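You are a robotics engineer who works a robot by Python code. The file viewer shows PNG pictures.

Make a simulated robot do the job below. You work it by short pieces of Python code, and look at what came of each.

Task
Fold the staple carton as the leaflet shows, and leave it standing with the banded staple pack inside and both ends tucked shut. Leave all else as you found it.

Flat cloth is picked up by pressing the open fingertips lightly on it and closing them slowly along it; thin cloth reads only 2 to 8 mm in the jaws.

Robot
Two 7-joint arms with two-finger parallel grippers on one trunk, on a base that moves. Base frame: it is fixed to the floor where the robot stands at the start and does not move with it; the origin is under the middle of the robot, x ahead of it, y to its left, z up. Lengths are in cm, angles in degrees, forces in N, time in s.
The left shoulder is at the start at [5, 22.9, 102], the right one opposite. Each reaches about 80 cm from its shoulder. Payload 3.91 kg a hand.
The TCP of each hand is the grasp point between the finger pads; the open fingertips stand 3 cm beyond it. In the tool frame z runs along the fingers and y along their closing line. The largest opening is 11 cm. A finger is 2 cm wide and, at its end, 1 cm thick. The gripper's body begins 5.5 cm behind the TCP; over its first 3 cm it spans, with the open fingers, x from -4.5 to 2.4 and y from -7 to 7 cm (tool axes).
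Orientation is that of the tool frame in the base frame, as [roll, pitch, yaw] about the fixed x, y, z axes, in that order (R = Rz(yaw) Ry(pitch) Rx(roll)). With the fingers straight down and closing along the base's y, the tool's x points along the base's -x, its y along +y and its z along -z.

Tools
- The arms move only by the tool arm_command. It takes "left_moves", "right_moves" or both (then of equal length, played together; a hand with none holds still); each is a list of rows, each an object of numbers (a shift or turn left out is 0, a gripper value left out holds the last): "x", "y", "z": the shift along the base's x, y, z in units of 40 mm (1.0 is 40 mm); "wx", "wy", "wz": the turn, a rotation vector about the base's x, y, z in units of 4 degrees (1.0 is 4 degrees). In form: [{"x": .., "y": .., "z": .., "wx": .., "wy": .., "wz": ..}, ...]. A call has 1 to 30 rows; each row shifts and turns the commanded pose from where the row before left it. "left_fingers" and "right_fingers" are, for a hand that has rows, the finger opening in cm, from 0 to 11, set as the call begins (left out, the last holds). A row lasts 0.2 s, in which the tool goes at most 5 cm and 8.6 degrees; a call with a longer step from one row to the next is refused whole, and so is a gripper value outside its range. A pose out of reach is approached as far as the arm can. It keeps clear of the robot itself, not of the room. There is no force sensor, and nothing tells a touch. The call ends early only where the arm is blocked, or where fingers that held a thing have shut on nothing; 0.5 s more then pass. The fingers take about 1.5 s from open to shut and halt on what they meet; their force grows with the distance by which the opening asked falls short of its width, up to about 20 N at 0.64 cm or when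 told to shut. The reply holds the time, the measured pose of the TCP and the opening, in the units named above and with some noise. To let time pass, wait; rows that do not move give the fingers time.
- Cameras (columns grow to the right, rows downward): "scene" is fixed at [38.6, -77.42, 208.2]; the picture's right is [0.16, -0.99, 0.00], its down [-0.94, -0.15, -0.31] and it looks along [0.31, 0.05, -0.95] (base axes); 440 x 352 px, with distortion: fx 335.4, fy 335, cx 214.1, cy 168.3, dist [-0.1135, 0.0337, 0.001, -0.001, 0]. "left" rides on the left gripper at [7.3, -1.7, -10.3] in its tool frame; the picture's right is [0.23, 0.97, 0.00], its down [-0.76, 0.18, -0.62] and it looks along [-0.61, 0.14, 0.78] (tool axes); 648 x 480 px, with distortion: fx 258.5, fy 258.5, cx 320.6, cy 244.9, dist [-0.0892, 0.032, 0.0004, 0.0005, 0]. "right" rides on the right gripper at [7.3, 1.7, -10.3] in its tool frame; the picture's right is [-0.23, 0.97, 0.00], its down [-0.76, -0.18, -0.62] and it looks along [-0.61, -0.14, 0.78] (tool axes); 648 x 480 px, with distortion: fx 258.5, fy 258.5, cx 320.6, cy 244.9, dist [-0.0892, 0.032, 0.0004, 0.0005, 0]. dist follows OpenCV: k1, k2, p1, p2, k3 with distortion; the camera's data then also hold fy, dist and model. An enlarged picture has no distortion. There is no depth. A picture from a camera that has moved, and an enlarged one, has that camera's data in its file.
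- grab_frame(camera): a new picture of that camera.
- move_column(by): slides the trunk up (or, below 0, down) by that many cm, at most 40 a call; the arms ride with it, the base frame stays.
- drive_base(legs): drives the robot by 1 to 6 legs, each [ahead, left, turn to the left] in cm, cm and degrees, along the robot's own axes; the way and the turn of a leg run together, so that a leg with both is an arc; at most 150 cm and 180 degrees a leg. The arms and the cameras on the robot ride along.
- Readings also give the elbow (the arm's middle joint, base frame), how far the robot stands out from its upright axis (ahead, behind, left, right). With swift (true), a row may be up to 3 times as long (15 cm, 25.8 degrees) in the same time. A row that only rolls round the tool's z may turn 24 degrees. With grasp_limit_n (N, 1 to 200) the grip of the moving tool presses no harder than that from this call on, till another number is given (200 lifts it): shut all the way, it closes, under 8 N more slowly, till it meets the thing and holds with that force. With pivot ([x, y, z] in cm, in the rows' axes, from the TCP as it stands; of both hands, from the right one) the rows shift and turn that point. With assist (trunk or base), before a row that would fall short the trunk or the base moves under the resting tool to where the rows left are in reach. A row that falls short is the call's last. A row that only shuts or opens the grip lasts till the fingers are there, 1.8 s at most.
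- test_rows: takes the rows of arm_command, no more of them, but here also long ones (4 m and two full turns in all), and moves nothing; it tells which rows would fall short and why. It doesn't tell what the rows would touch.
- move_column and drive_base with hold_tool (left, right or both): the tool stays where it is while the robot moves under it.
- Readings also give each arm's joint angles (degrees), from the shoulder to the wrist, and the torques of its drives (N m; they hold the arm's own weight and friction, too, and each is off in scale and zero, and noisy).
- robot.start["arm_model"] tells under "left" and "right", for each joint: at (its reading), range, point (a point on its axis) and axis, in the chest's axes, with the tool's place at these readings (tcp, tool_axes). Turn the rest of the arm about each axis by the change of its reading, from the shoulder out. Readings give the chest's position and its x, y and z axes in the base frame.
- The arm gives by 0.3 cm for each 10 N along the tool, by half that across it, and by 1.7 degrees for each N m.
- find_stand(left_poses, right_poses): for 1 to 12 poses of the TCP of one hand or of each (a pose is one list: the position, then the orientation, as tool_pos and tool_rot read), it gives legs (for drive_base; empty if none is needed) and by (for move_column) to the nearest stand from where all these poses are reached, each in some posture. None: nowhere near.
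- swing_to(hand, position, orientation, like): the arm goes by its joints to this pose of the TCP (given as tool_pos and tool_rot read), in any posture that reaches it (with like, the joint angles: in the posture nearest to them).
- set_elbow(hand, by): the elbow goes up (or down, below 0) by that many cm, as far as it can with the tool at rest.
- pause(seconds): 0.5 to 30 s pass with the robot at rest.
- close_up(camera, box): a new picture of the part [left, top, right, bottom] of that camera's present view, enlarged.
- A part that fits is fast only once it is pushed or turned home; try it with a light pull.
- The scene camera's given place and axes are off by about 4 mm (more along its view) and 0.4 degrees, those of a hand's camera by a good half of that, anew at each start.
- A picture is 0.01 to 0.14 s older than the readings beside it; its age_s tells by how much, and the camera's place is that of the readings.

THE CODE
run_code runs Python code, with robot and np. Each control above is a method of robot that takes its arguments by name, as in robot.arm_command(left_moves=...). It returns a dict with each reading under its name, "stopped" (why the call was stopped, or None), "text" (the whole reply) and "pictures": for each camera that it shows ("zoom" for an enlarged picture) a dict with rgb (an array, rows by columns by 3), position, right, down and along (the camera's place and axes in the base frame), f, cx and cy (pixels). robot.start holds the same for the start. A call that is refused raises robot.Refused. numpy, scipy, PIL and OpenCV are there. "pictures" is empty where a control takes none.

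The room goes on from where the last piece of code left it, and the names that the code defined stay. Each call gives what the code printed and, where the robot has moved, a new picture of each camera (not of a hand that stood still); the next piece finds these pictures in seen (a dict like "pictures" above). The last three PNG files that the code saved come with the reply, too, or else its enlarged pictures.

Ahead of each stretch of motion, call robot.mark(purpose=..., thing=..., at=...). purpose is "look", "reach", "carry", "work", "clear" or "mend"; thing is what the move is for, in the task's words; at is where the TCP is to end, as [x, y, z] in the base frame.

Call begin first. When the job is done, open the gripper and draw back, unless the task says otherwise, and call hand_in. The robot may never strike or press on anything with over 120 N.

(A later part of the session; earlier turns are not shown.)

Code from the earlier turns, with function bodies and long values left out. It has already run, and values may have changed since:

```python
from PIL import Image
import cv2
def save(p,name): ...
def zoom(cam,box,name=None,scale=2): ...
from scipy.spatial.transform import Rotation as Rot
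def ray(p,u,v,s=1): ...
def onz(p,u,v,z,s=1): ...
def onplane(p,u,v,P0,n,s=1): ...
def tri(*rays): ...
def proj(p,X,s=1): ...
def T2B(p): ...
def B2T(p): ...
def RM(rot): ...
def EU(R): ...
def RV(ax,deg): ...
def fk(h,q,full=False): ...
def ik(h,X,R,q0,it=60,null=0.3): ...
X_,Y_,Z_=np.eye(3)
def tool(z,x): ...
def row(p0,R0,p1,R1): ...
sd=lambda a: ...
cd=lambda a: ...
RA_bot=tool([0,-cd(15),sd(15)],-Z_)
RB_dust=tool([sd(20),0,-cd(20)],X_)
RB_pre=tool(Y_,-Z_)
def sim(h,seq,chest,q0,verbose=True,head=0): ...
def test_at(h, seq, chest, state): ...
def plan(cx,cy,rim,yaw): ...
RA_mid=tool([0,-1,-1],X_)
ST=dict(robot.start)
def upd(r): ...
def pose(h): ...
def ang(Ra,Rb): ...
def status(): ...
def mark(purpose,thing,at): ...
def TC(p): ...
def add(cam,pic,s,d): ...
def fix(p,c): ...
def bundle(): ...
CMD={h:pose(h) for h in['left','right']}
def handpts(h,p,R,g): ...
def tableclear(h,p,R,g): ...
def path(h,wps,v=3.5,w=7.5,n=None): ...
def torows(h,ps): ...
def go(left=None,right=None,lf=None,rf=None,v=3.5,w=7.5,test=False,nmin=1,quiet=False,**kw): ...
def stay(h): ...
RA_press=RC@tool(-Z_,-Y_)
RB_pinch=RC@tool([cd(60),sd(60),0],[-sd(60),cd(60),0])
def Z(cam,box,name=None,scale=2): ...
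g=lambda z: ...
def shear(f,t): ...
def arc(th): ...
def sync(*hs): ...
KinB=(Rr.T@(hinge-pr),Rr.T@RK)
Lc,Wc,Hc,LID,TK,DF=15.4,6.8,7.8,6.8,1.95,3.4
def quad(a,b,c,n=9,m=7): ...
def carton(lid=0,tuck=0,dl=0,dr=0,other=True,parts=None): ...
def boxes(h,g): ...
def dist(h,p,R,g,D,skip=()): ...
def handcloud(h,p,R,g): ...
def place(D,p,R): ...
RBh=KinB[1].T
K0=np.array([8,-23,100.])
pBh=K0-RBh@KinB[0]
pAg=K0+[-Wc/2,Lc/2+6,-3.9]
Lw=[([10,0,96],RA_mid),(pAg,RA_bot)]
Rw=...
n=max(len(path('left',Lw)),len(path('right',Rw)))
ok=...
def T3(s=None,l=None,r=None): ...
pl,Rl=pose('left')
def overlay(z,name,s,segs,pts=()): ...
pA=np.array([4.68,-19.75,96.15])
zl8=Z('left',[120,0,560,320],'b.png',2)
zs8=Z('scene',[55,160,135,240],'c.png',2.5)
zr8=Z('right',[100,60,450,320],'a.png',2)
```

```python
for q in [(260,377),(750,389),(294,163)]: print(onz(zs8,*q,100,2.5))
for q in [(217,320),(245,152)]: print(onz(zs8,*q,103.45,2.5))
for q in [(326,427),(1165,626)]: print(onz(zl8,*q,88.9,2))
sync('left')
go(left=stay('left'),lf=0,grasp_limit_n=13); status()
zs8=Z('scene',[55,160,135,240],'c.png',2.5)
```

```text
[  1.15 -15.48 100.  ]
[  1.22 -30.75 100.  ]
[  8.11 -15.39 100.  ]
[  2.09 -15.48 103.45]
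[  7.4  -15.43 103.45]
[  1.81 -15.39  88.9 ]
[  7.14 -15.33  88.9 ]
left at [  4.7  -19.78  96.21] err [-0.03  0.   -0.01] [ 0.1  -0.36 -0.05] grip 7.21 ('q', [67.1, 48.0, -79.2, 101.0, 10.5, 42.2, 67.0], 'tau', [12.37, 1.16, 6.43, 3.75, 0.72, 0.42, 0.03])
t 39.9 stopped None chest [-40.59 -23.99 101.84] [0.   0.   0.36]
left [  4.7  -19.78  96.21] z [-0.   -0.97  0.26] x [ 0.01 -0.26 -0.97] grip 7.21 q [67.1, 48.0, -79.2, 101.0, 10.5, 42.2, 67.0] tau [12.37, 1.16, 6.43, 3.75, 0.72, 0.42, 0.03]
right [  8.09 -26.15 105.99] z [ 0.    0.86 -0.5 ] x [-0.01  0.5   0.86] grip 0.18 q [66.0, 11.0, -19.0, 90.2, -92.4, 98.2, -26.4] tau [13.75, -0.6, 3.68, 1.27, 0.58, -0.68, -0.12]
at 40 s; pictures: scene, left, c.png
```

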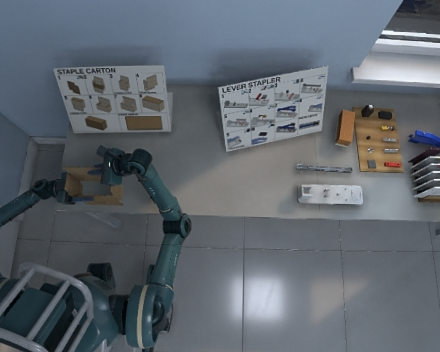

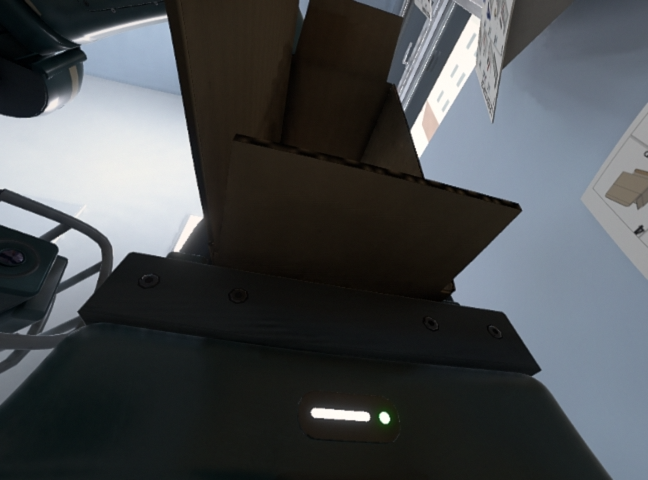

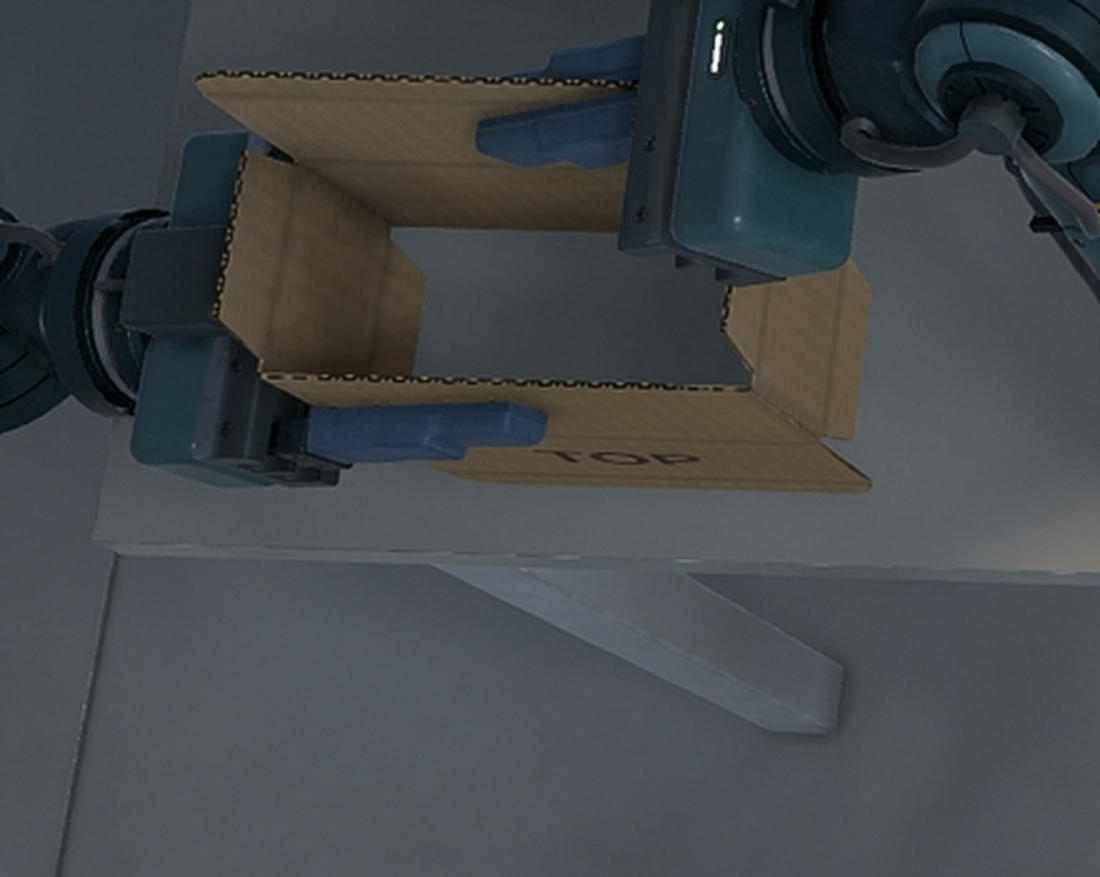

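```python
Lc,Wc=15.3,7.0
K0=np.array([8.2,-23.1,100.0])
def check(h,wps,g,D,skip=(),v=3.5,w=7.5,show=True):
    o='left' if h=='right' else 'right'; HC=handcloud(o,*pose(o),ST[o+'_grip_width'])
    ps=path(h,wps,v,w); d1=[dist(h,p,R,g,D,skip) for p,R in ps]; d2=[dist(h,p,R,g,HC) for p,R in ps]
    if show: print([d[0] for d in d1],min(d1),'other hand',min(d2))
    return min(d1)[0],min(d2)[0]
def tipat(X,R): return (np.array(X,float)-3*R[:,2],R)
sync('right'); g=1.6; hw=g/2+1
p,R=CMD['right']
def dustpt(sg,inside,h): return tipat(K0+[-3.6,sg*(Lc/2-inside),h+0.34],RB_dust)   # inside: of the jaws' middle
Rw=[(p+[0,-0.1,0.1],R,0.02),(p+[0,-5,6],R),(dustpt(-1,-hw-2.0,6)[0],Rot.from_rotvec(np.radians(ang(RB_dust,R))*0.7).as_matrix()@R),dustpt(-1,-hw-0.6,2.4)]
check('right',Rw,g,place(carton(),K0,np.eye(3)))
go(right=Rw,test=True)
def flap(sg,depth): return [dustpt(sg,-hw+1.4,1.4),dustpt(sg,-hw+2.6,0.55),dustpt(sg,hw+0.8,0.5),dustpt(sg,hw+1.1,0.0),dustpt(sg,hw+1.05,-depth)]
allw=Rw+flap(-1,1.4)+[dustpt(-1,hw+2,1),dustpt(1,hw+0.5,4.3),dustpt(1,-hw-0.6,4.2),dustpt(1,-hw-0.6,2.4)]+flap(1,1.4)
check('right',allw,g,place(carton(parts=['lid','tuck','hingewall','tuckwall','sideL','sideR']),K0,np.eye(3)))
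go(right=allw,test=True)
```

```text
[0.2, 0.26, 0.68, 0.69, 0.9, 0.28, -0.08, 0.04, 0.31, 0.77, 1.52, 2.3, 2.92, 3.24, 2.28, 1.41, 0.78, 0.6] (-0.08, 'tip+', 'tuck') other hand (5.93, 'tip+', 'lefttip+')
right 18 rows; table clearance [25.9 25.9 28.1 30.7 31.6 31.2 30.7 30.3 29.9 29.5 29.2 28.8 28.5 28.1 27.2 26.3 25.5 24.6]
every row is in reach
[0.2, 0.27, 0.68, 0.76, 0.74, 0.3, -0.16, 0.14, 0.4, 1.11, 1.89, 2.68, 3.23, 3.3, 3.09, 2.9, 2.73, 1.39, 1.1, 1.88, 2.67, 2.66, 2.66, 2.66, 2.16, 0.56, 1.05] (-0.16, 'tip+', 'tuck') other hand (2.88, 'tip+', 'lefttip-')
right 27 rows; table clearance [25.9 25.9 28.5 31.1 31.5 31.  30.6 30.2 29.8 29.4 29.  28.6 28.3 27.6 26.6 25.7 24.8 23.4 22.2 22.7 24.2 25.4 26.5 26.4 24.4 22.7 20.8]
every row is in reach
at 40 s; pictures: scene
```

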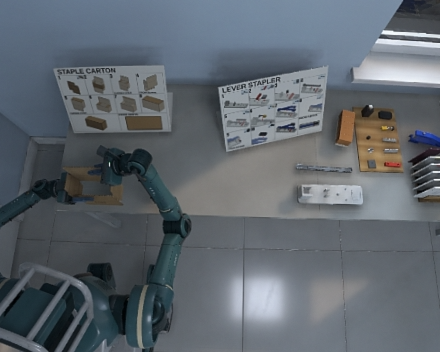

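```python
def exact(h,wps,v=3.5,w=7.5):
    # give each leg a whole number of rows, so that every waypoint is passed
    p,R=CMD[h];out=[]
    for wp in wps:
        X=np.array(wp[0],float);R1=R if wp[1] is None else wp[1];k=wp[2] if len(wp)>2 else 1
        d=max(np.linalg.norm(X-p)/v,np.linalg.norm(ang(R1,R))/w,1e-6);n=max(1,np.ceil(d/k-1e-6))
        out.append((X,R1,d/n));p,R=X,R1
    return out
Rw=[(p+[0,-0.1,0.1],R,0.02),(p+[0,-8,5],R),(dustpt(-1,-hw-2.0,6)[0],Rot.from_rotvec(np.radians(ang(RB_dust,R))*0.7).as_matrix()@R),dustpt(-1,-hw-0.6,2.4)]
d=check('right',Rw,g,place(carton(),K0,np.eye(3)))
if d[0]>0.15 and go(right=Rw,test=True):
    mark('reach','bottom dust flaps',Rw[-1][0])
    go(right=Rw,rf=g)
    zs8=Z('scene',[55,150,145,235],'c.png',2.5); zr8=Z('right',[100,0,648,320],'a.png',2)
```

```text
[0.2, 0.27, 0.68, 0.68, 1.23, 1.14, 1.09, 1.11, 1.35, 1.75, 2.22, 2.62, 3.0, 3.31, 2.36, 1.45, 0.79, 0.6] (0.2, 'body', 'tuck') other hand (5.93, 'tip+', 'lefttip+')
right 18 rows; table clearance [25.9 25.9 27.6 29.4 30.7 30.4 30.1 29.8 29.5 29.2 28.9 28.7 28.4 28.2 27.3 26.4 25.5 24.6]
every row is in reach
right at [  3.53 -33.08 105.59] err [-0.04  0.07  0.03] [-0.19 -0.    0.03] grip 1.54 ('q', [112.9, 29.9, -77.3, 102.4, -84.5, 103.6, 73.7], 'tau', [12.05, -0.58, 6.2, -3.64, -0.27, 0.02, -0.13])
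at 44 s; pictures: scene, right, c.png, a.png
```

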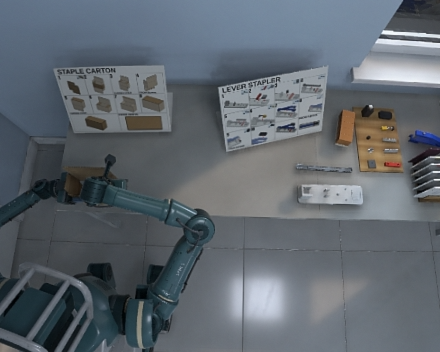

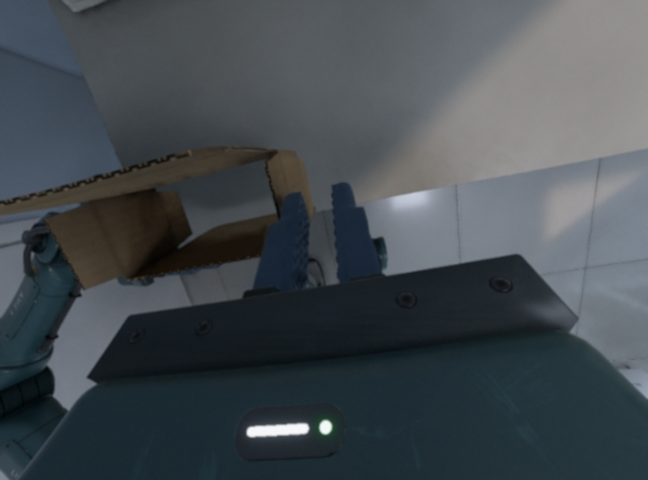

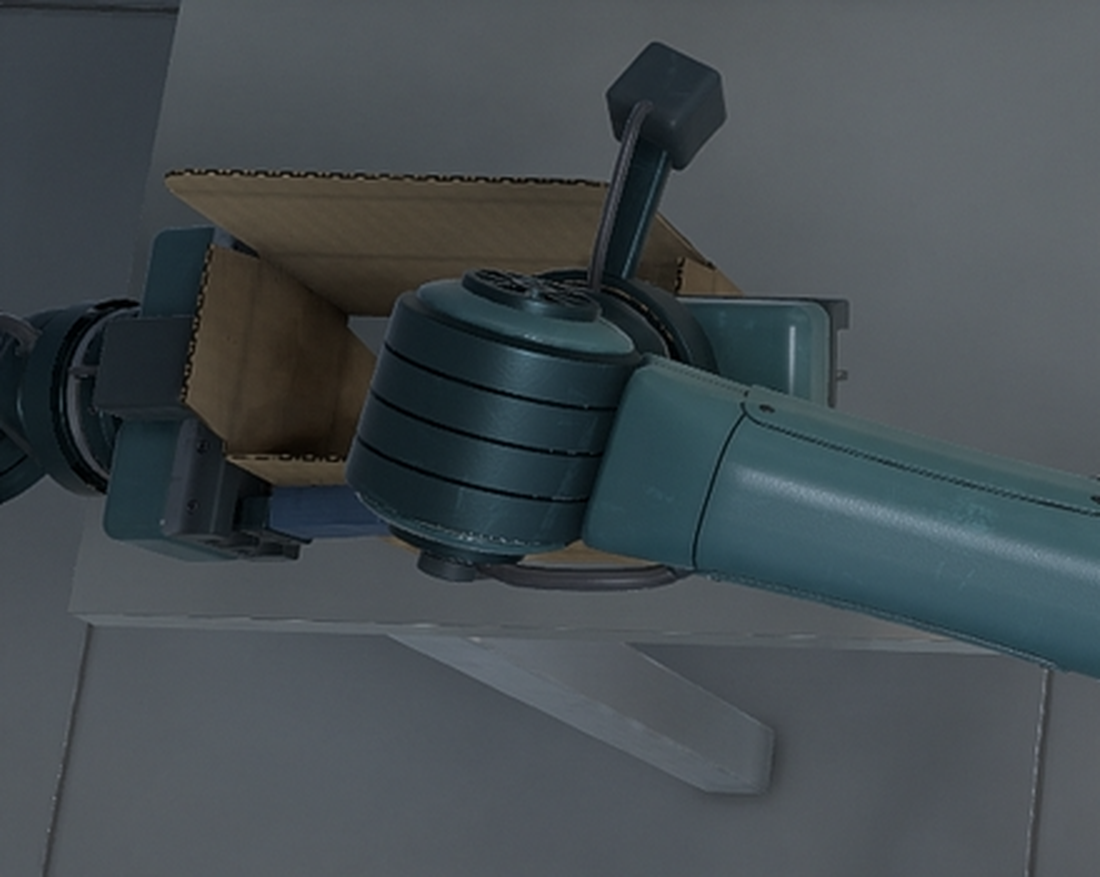

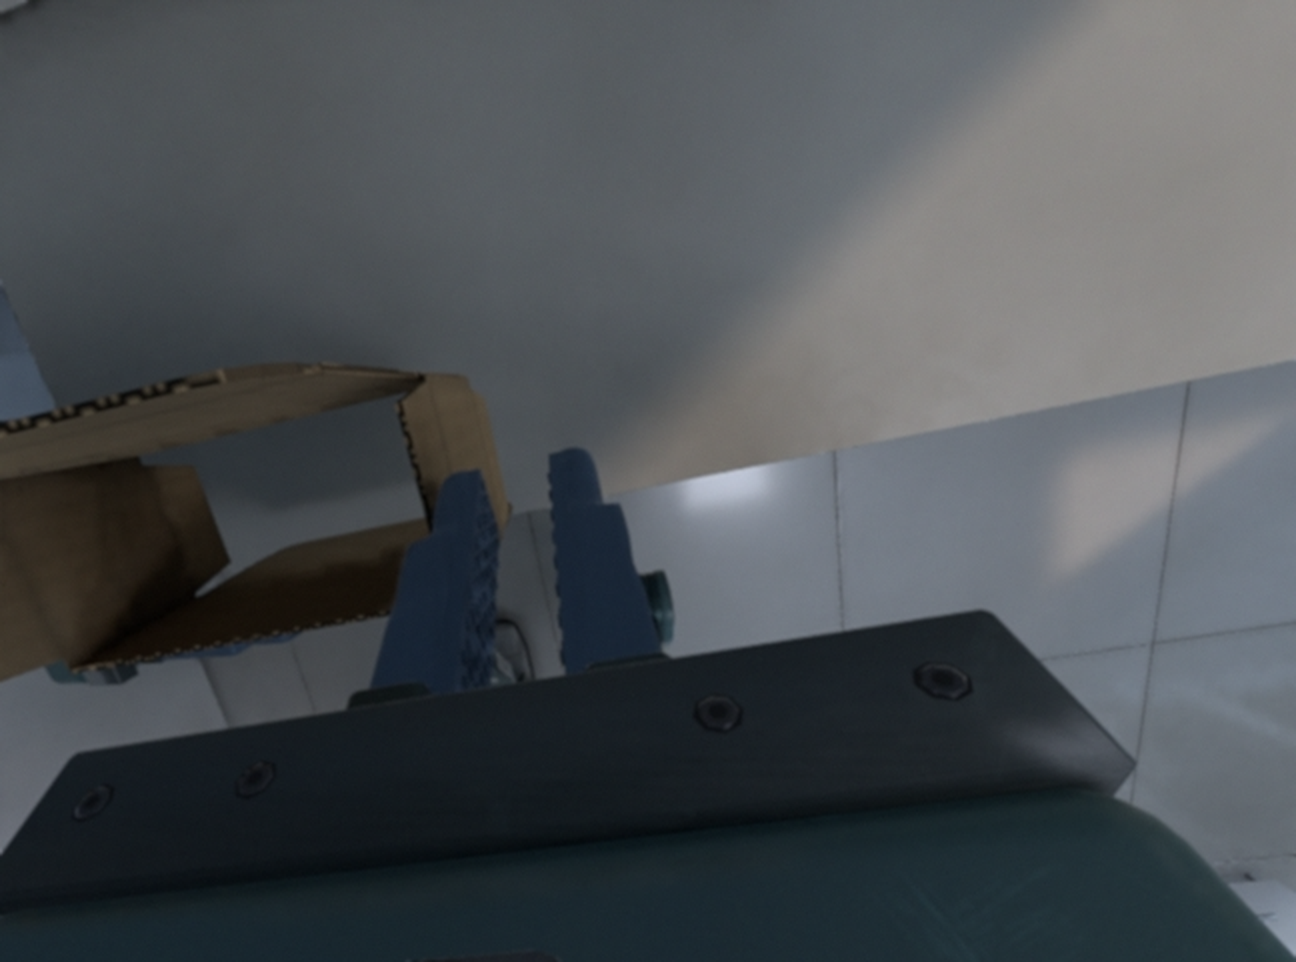

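```python
def flap(sg,depth): return [dustpt(sg,-hw+1.5,1.5),dustpt(sg,-hw+3.0,0.6),dustpt(sg,hw+1.4,0.45),dustpt(sg,hw+1.5,-depth)]
refL=Z('left',[250,0,450,200])
def slip():
    z=Z('left',[250,0,450,200]);f=lambda z:cv2.cvtColor(z['rgb'],cv2.COLOR_RGB2GRAY).astype(np.float32)
    a=np.log(f(refL)+5);b=np.log(f(z)+5);print('slip px',cv2.phaseCorrelate(a,b)); return z
sync('right')
Rw=exact('right',flap(-1,1.0),v=1.1)
mark('work','bottom dust flaps',Rw[-1][0])
go(right=Rw,v=1.1); z=slip(); status()
zr8=Z('right',[100,100,450,320],'a.png',2)
Image.fromarray(np.hstack([refL['rgb'],z['rgb']])).save('b.png')
```

```text
right at [  3.58 -27.63 102.24] err [ 0.01 -0.18  0.08] [-0.28 -0.1   0.2 ] grip 1.6 ('q', [113.2, 22.0, -83.2, 100.9, -85.7, 97.6, 79.4], 'tau', [10.23, -0.04, 5.4, -2.66, -0.1, -0.36, -0.04])
slip px ((0.2236570953157866, 0.0889162071544547), 0.7185603102393456)
t 46.4 stopped None chest [-40.59 -23.99 101.93] [0.   0.   0.36]
left [  4.79 -19.86  96.14] z [-0.   -0.97  0.25] x [ 0.01 -0.25 -0.97] grip 7.21 q [67.5, 48.1, -79.8, 100.9, 10.3, 42.4, 67.2] tau [13.86, -0.61, 7.86, 4.38, 1.3, 0.65, 0.05]
right [  3.58 -27.63 102.24] z [ 0.34 -0.   -0.94] x [0.94 0.   0.34] grip 1.6 q [113.2, 22.0, -83.2, 100.9, -85.7, 97.6, 79.4] tau [10.23, -0.04, 5.4, -2.66, -0.1, -0.36, -0.04]
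at 47 s; pictures: scene, right, a.png, b.png
```

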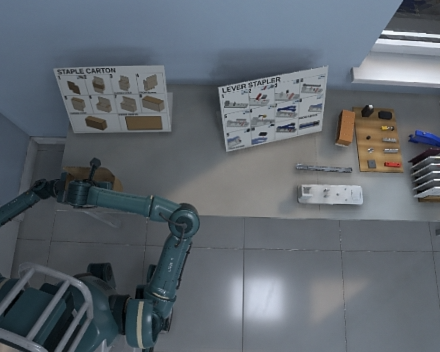

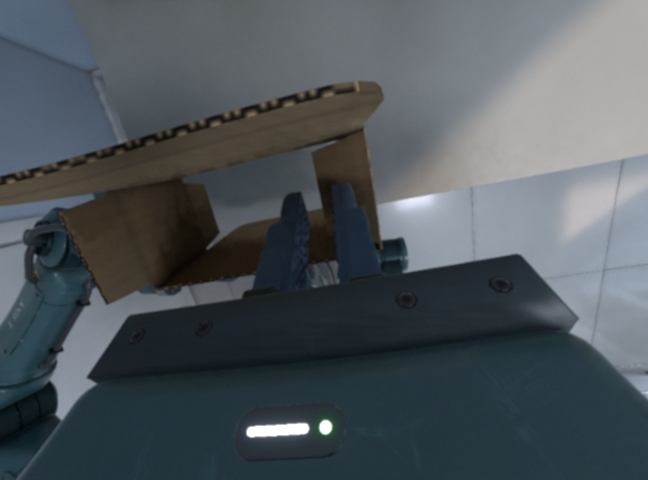

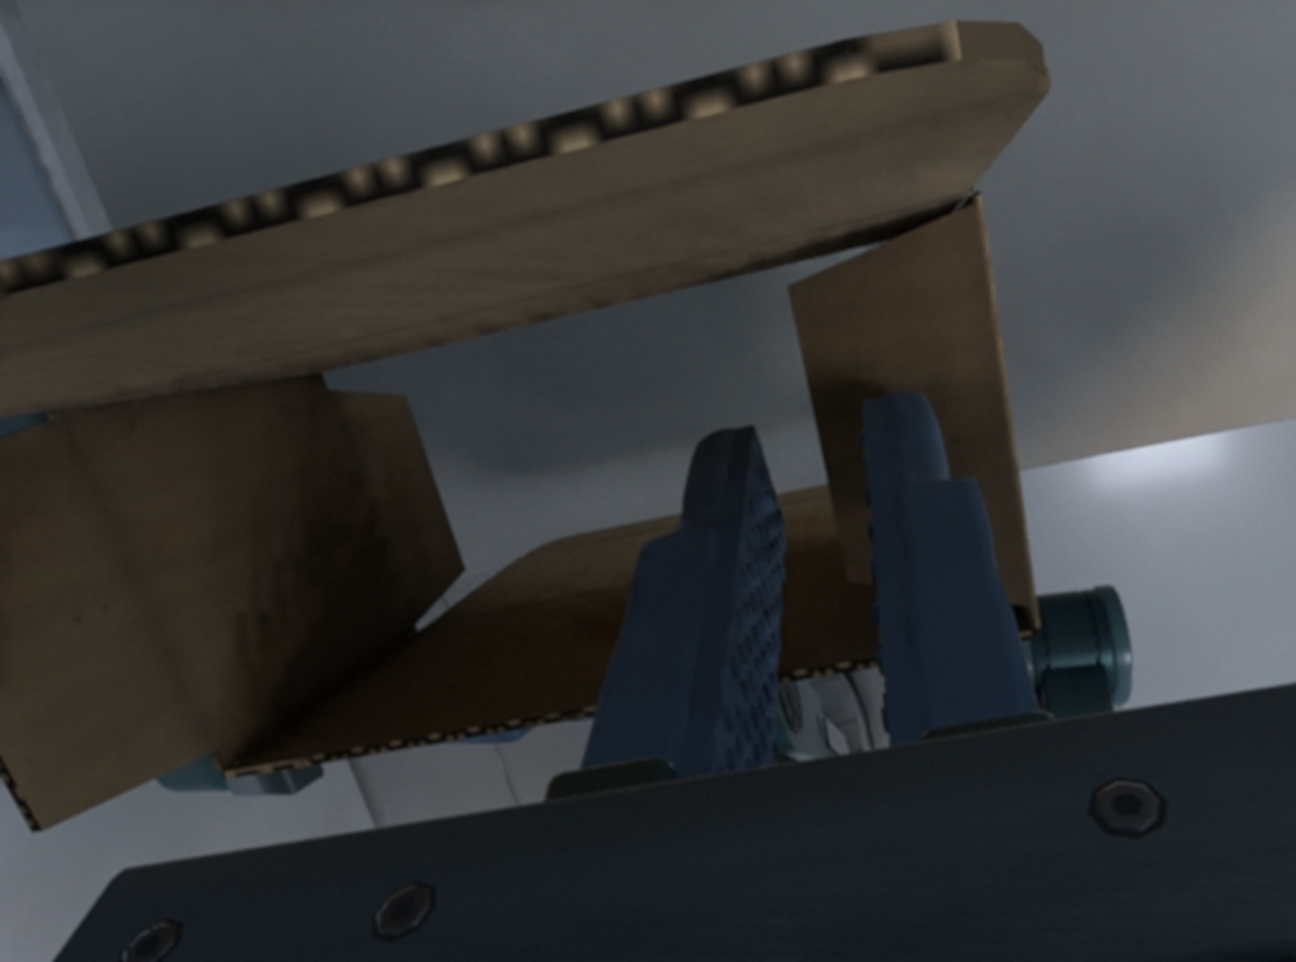

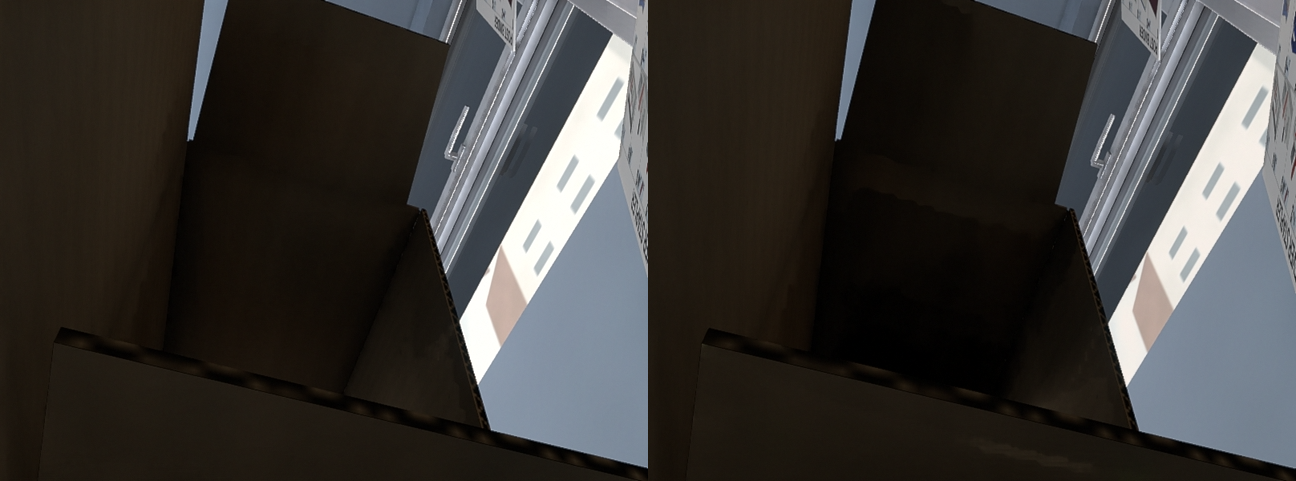

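```python
def flapang(z,uv,s,sg,xoff,K=None):
    K=K0 if K is None else K
    best=min((np.linalg.norm(proj(z,K+[xoff,sg*(Lc/2-DF*sd(a)+0.09*cd(a)),DF*cd(a)+0.09*sd(a)],s)[0]-uv),a) for a in np.arange(0,170,0.5)); return best
print(flapang(zr8,(789,287),2,-1,-0.8),flapang(zr8,(848,582),2,-1,-6.1))
print(proj(zr8,[K0+[-7,-7.65,0],K0+[-7,7.65,0],K0+[0,-7.65,0],K0+[0,7.65,0]],2))
mark('work','bottom dust flaps',dustpt(-1,hw+1.45,-2.2)[0])
Rw=exact('right',[dustpt(-1,hw+1.45,-2.2),dustpt(-1,hw+1.45,-2.22)],v=0.6)
go(right=Rw,v=0.6); slip(); status(); zr9=Z('right',[100,100,450,320],'a.png',2)
Rw=exact('right',[dustpt(-1,hw+1.6,0.5),dustpt(-1,hw+3,2),dustpt(1,hw+1.5,4.2),dustpt(1,-hw-0.3,4.3),dustpt(1,-hw-0.7,3.7),dustpt(1,-hw-0.6,2.4)],v=2.8)
check('right',Rw,g,place(carton(parts=['lid','tuck','hingewall','tuckwall','sideL','sideR','dustL']),K0,np.eye(3)),v=2.8)
mark('reach','bottom dust flaps',Rw[-1][0])
go(right=Rw,v=2.8); zr8=Z('right',[250,60,648,320],'b.png',2)
```

```text
(np.float64(3.804061124647123), np.float64(114.5)) (np.float64(15.071067211538752), np.float64(116.5))
[[1048.7   637.79]
 [ 225.63  778.25]
 [ 982.27  181.12]
 [  50.78  405.13]]
right at [  3.57 -27.59 100.92] err [-0.   -0.09 -0.02] [-0.19 -0.1   0.33] grip 1.54 ('q', [112.0, 22.2, -84.0, 102.2, -86.8, 96.5, 80.3], 'tau', [11.16, 0.88, 5.86, -3.0, -0.24, -0.02, -0.07])
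slip px ((0.26201496448391026, 0.25052738790930107), 0.7208426757077585)
t 47.6 stopped None chest [-40.58 -23.99 101.93] [-0.    0.01  0.36]
left [  4.8  -19.88  96.23] z [-0.   -0.97  0.25] x [ 0.01 -0.25 -0.97] grip 7.21 q [67.3, 48.0, -79.5, 100.9, 10.5, 42.3, 67.0] tau [12.61, 0.18, 7.12, 3.67, 1.0, 0.64, 0.05]
right [  3.57 -27.59 100.92] z [ 0.34 -0.   -0.94] x [0.94 0.01 0.34] grip 1.54 q [112.0, 22.2, -84.0, 102.2, -86.8, 96.5, 80.3] tau [11.16, 0.88, 5.86, -3.0, -0.24, -0.02, -0.07]
[1.68, 2.67, 2.66, 2.67, 1.74, 0.94, 1.01, 0.81, 0.6] (0.6, 'tip+', 'dustL') other hand (3.52, 'tip-', 'leftbox')
right at [  3.53 -13.07 105.5 ] err [-0.04 -0.02 -0.06] [-0.09 -0.1   0.17] grip 1.55 ('q', [117.6, -5.5, -82.8, 72.5, -84.8, 98.6, 78.9], 'tau', [11.95, 3.65, 5.71, -3.39, -0.28, -0.03, -0.11])
at 50 s; pictures: scene, right, a.png, b.png
```

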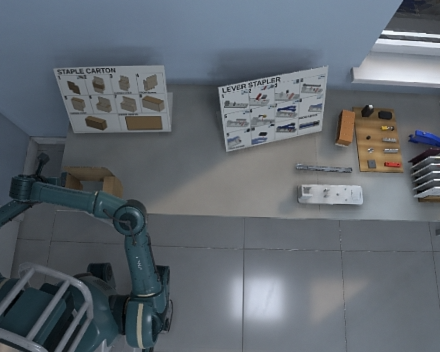

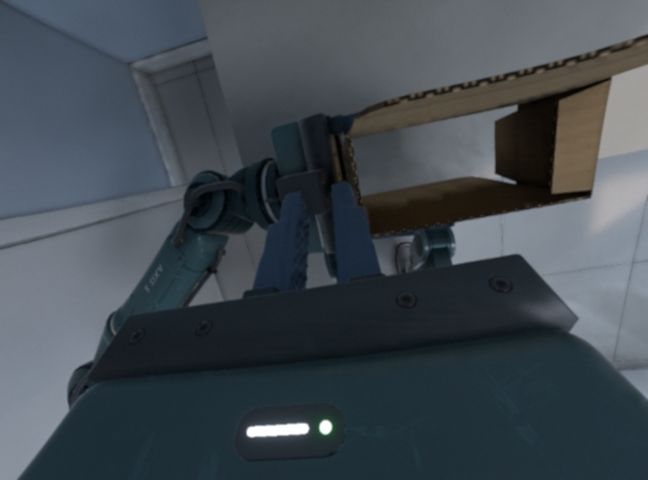

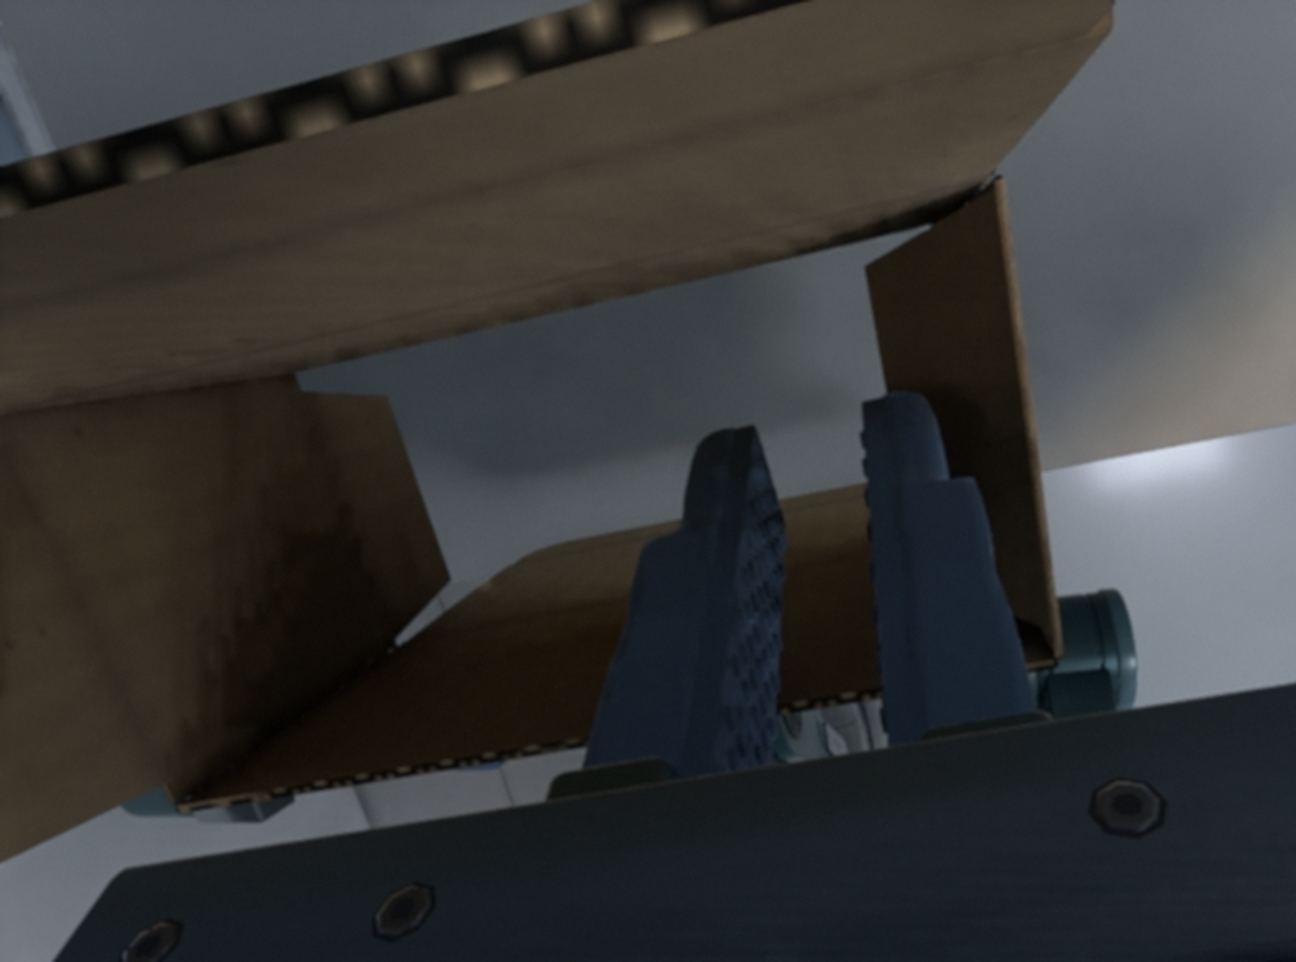

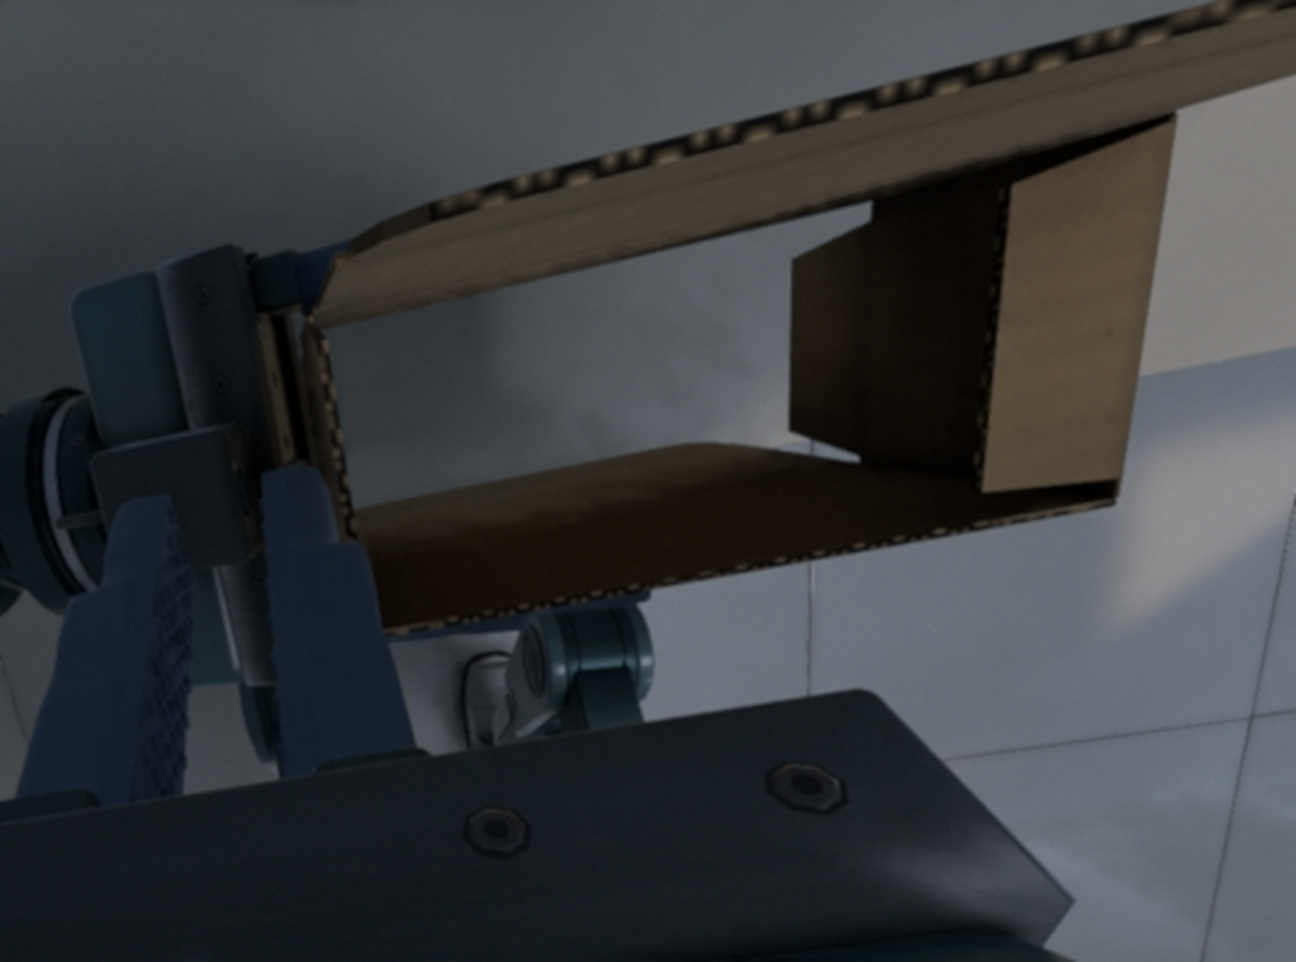

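```python
print('max',flapang(zr9,(866,267),2,-1,-0.8),'rest',flapang(zr8,(1011,185),2,-1,-0.8),flapang(zr8,(985,492),2,-1,-6.1))
print(tri(ray(zr9,1057,663,2),ray(zr8,1114,503,2)),tri(ray(zr9,1002,178,2),ray(zr8,1176,114,2)))
sync('right')
Rw=exact('right',flap(1,1.0)+[dustpt(1,hw+1.4,-2.2),dustpt(1,hw+1.4,-2.22),dustpt(1,hw+1.4,-2.2),dustpt(1,hw+1.6,0.5)+(2,),dustpt(1,hw+3,2)+(2,)],v=1.1)
mark('work','bottom dust flaps',Rw[-1][0])
go(right=Rw,v=1.1); z=slip(); status()
zr10=Z('right',[100,60,620,320],'a.png',2); zs8=Z('scene',[55,150,145,235],'c.png',2.5)
```

```text
max (np.float64(3.325162685818769), np.float64(147.5)) rest (np.float64(7.031443055055674), np.float64(79.0)) (np.float64(2.3932055508531476), np.float64(80.5))
(array([  1.11, -30.67,  99.6 ]), [0.01, 0.01]) (array([  8.07, -30.85,  99.61]), [0.03, 0.03])
right at [  3.51 -20.31 105.09] err [-0.07 -0.06 -0.07] [-0.09 -0.    0.37] grip 1.55 ('q', [116.4, 8.1, -82.2, 87.3, -84.1, 99.1, 80.1], 'tau', [12.16, 2.0, 6.24, -3.29, -0.28, 0.0, -0.14])
slip px ((0.04101146648616805, 0.09363018594686423), 0.894376202968843)
t 53.4 stopped None chest [-40.59 -24.01 101.93] [ 0.01 -0.    0.36]
left [  4.8  -19.89  96.24] z [-0.   -0.97  0.26] x [ 0.01 -0.26 -0.97] grip 7.21 q [67.1, 48.0, -79.4, 100.9, 10.7, 42.4, 66.8] tau [12.58, 0.44, 6.26, 3.79, 0.69, 0.49, 0.04]
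right [  3.51 -20.31 105.09] z [ 0.34  0.   -0.94] x [0.94 0.01 0.34] grip 1.55 q [116.4, 8.1, -82.2, 87.3, -84.1, 99.1, 80.1] tau [12.16, 2.0, 6.24, -3.29, -0.28, 0.0, -0.14]
at 53 s; pictures: scene, right, a.png, c.png
```

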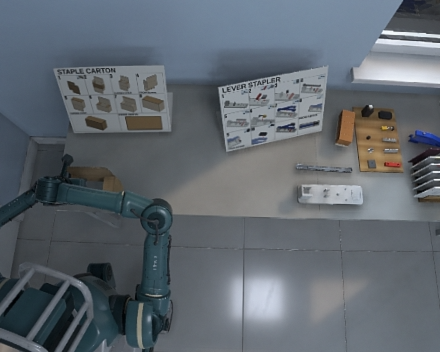

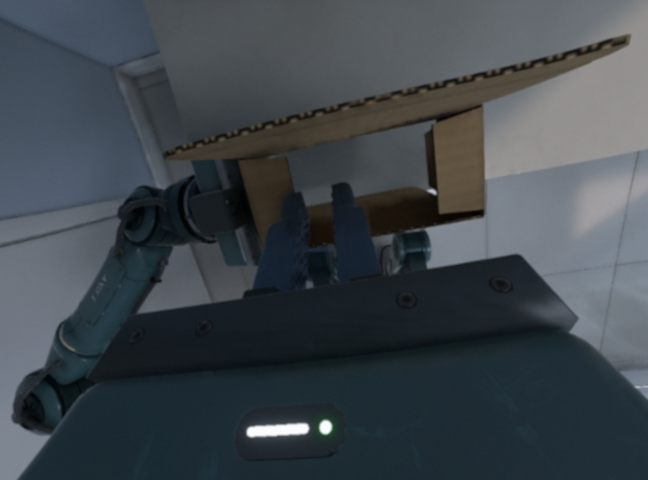

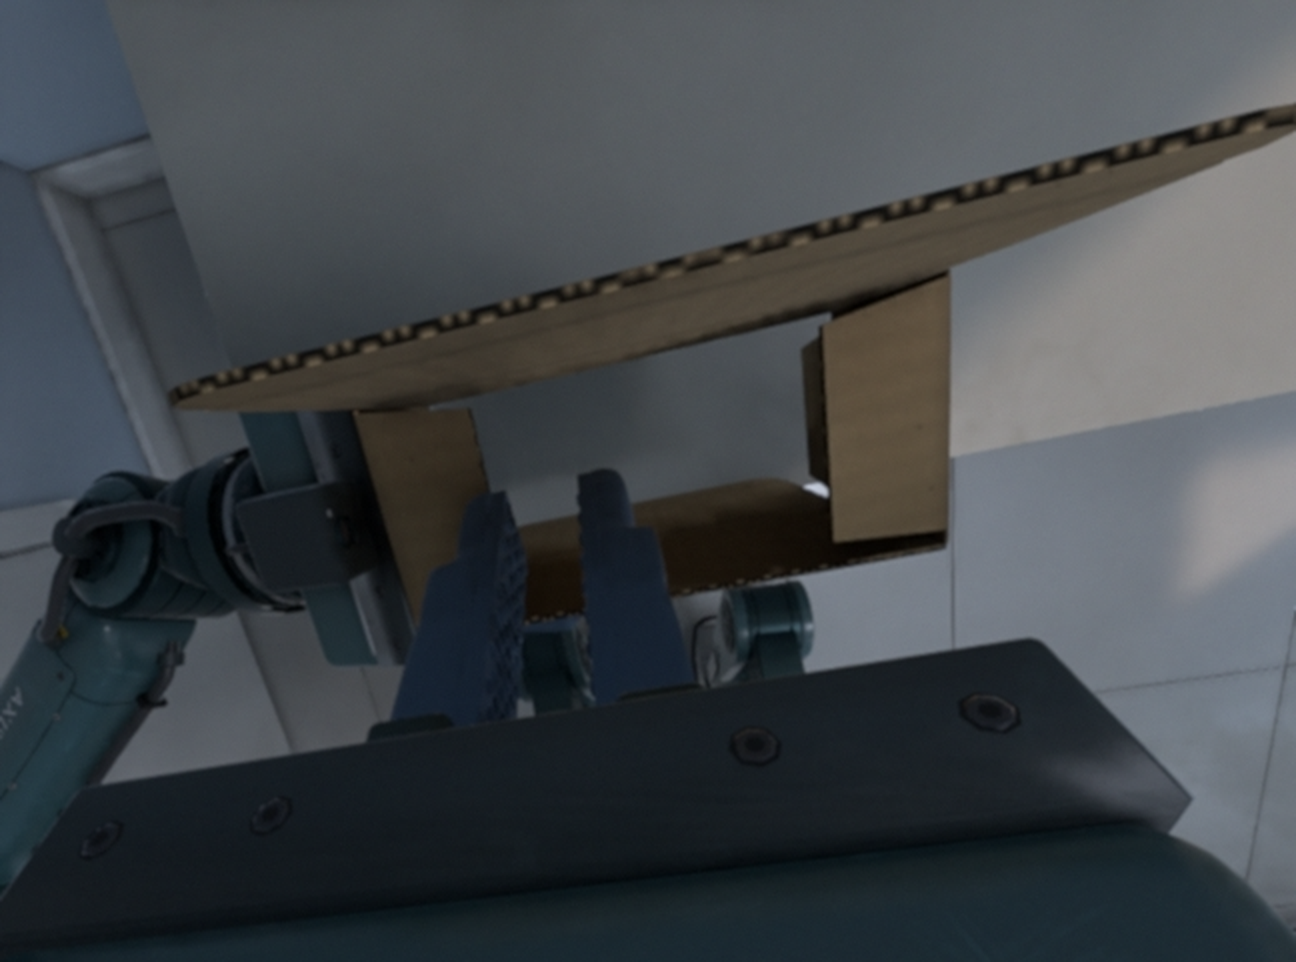

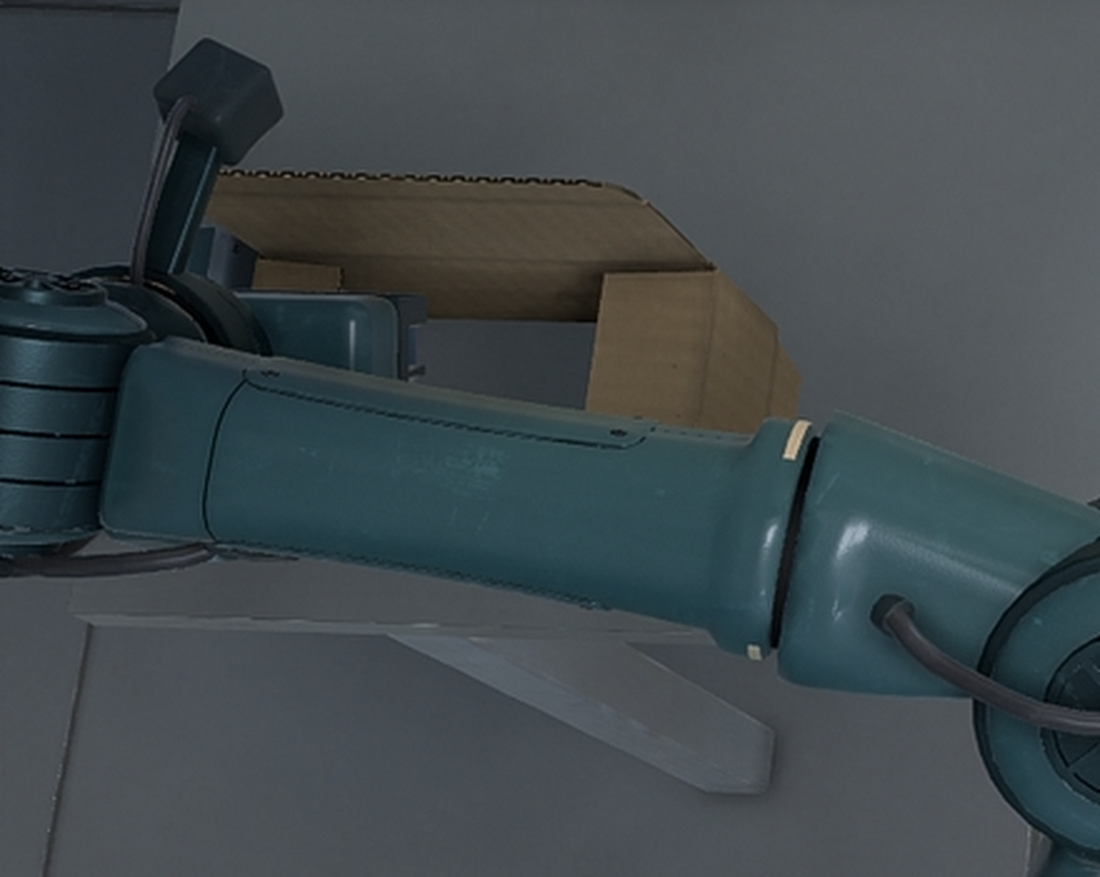

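```python
print(tri(ray(zr10,824,326,2),ray(zr8,1011,185,2),ray(zs8,603,274,2.5)),tri(ray(zr10,470,409,2),ray(zs8,341,266,2.5)),tri(ray(zr10,949,271,2),ray(zr8,1176,114,2),ray(zs8,717,268,2.5)),tri(ray(zr10,945,546,2),ray(zr8,1114,503,2)))
sync('right')
pPre=K0+[0,-Lc/2-4.2,8.45]
mid=lambda Ra,Rb,f: Rot.from_rotvec(np.radians(ang(Rb,Ra))*f).as_matrix()@Ra
Rw=[(K0+[-5,-7,8.3],mid(RB_dust,RB_pre,0.35)),(pPre,RB_pre)]
d=check('right',Rw,g,place(carton(dl=80,dr=80),K0,np.eye(3)))
if d[0]>0.8 and go(right=Rw,test=True):
    mark('reach','bottom tuck flap',Rw[-1][0])
    sync('left')
    go(left=stay('left'),right=Rw,grasp_limit_n=200)
    zs8=Z('scene',[55,150,145,235],'c.png',2.5); zr8=Z('right',[160,0,480,300],'a.png',2); slip()
```

```text
(array([  7.52, -27.36, 100.79]), [0.07, 0.02, 0.08]) (array([  7.44, -18.75, 101.26]), [0.07, 0.07]) (array([  8.14, -30.77,  99.68]), [0.08, 0.05, 0.11]) (array([  1.19, -30.52,  99.75]), [0.02, 0.02])
[2.25, 3.03, 3.0, 3.15, 3.22, 3.12, 2.7, 2.13, 1.6, 1.07, 0.73, 0.76, 0.5, 0.13, -0.13, 0.16, 0.73, 1.44] (-0.13, 'tip-', 'tuck') other hand (4.85, 'tip+', 'lefttip-')
at 53 s; pictures: none, as the robot has not moved
```

```python
Rw=[(K0+[-5,-8.5,8.3],mid(RB_dust,RB_pre,0.35)),(K0+[-2,-11.8,8.5],mid(RB_dust,RB_pre,0.75)),(pPre,RB_pre)]
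d=check('right',Rw,g,place(carton(dl=80,dr=80),K0,np.eye(3)))
if d[0]>0.8 and go(right=Rw,test=True):
    mark('reach','bottom tuck flap',Rw[-1][0])
    sync('left')
    go(left=stay('left'),right=Rw,grasp_limit_n=200)
    zs8=Z('scene',[55,150,145,235],'c.png',2.5); zr8=Z('right',[160,0,480,300],'a.png',2); slip()
    zs9=Z('scene',[62,158,128,212],'b.png',2.5)
```

```text
[2.37, 3.03, 2.76, 3.26, 3.21, 3.11, 2.7, 2.21, 1.88, 1.82, 1.63, 1.32, 1.24, 1.09, 0.81, 0.96, 1.12, 1.44] (0.81, 'tip-', 'tuck') other hand (4.87, 'tip+', 'lefttip-')
right 18 rows; table clearance [24.5 24.9 25.4 25.9 26.3 26.8 26.9 27.  27.1 27.2 27.4 26.5 25.2 24.1 23.  22.1 21.4 20.9]
every row is in reach
left at [  4.82 -19.84  96.23] err [ 0.03  0.05 -0.01] [ 0.   -0.31  0.04] grip 7.16 ('q', [67.2, 48.0, -79.4, 100.9, 10.7, 42.4, 66.8], 'tau', [12.24, 0.51, 6.39, 3.78, 0.66, 0.54, 0.02])
right at [  8.3  -34.81 108.59] err [0.1  0.14 0.14] [ 0.07  0.19 -0.1 ] grip 1.55 ('q', [76.4, 51.4, -58.7, 93.3, -23.6, 54.2, 116.2], 'tau', [11.56, 1.28, 7.11, -0.71, 0.8, -0.31, -0.15])
slip px ((0.01945449651469744, 0.09084830237739538), 0.8901237416472103)
at 57 s; pictures: scene, right, c.png, a.png, b.png
```

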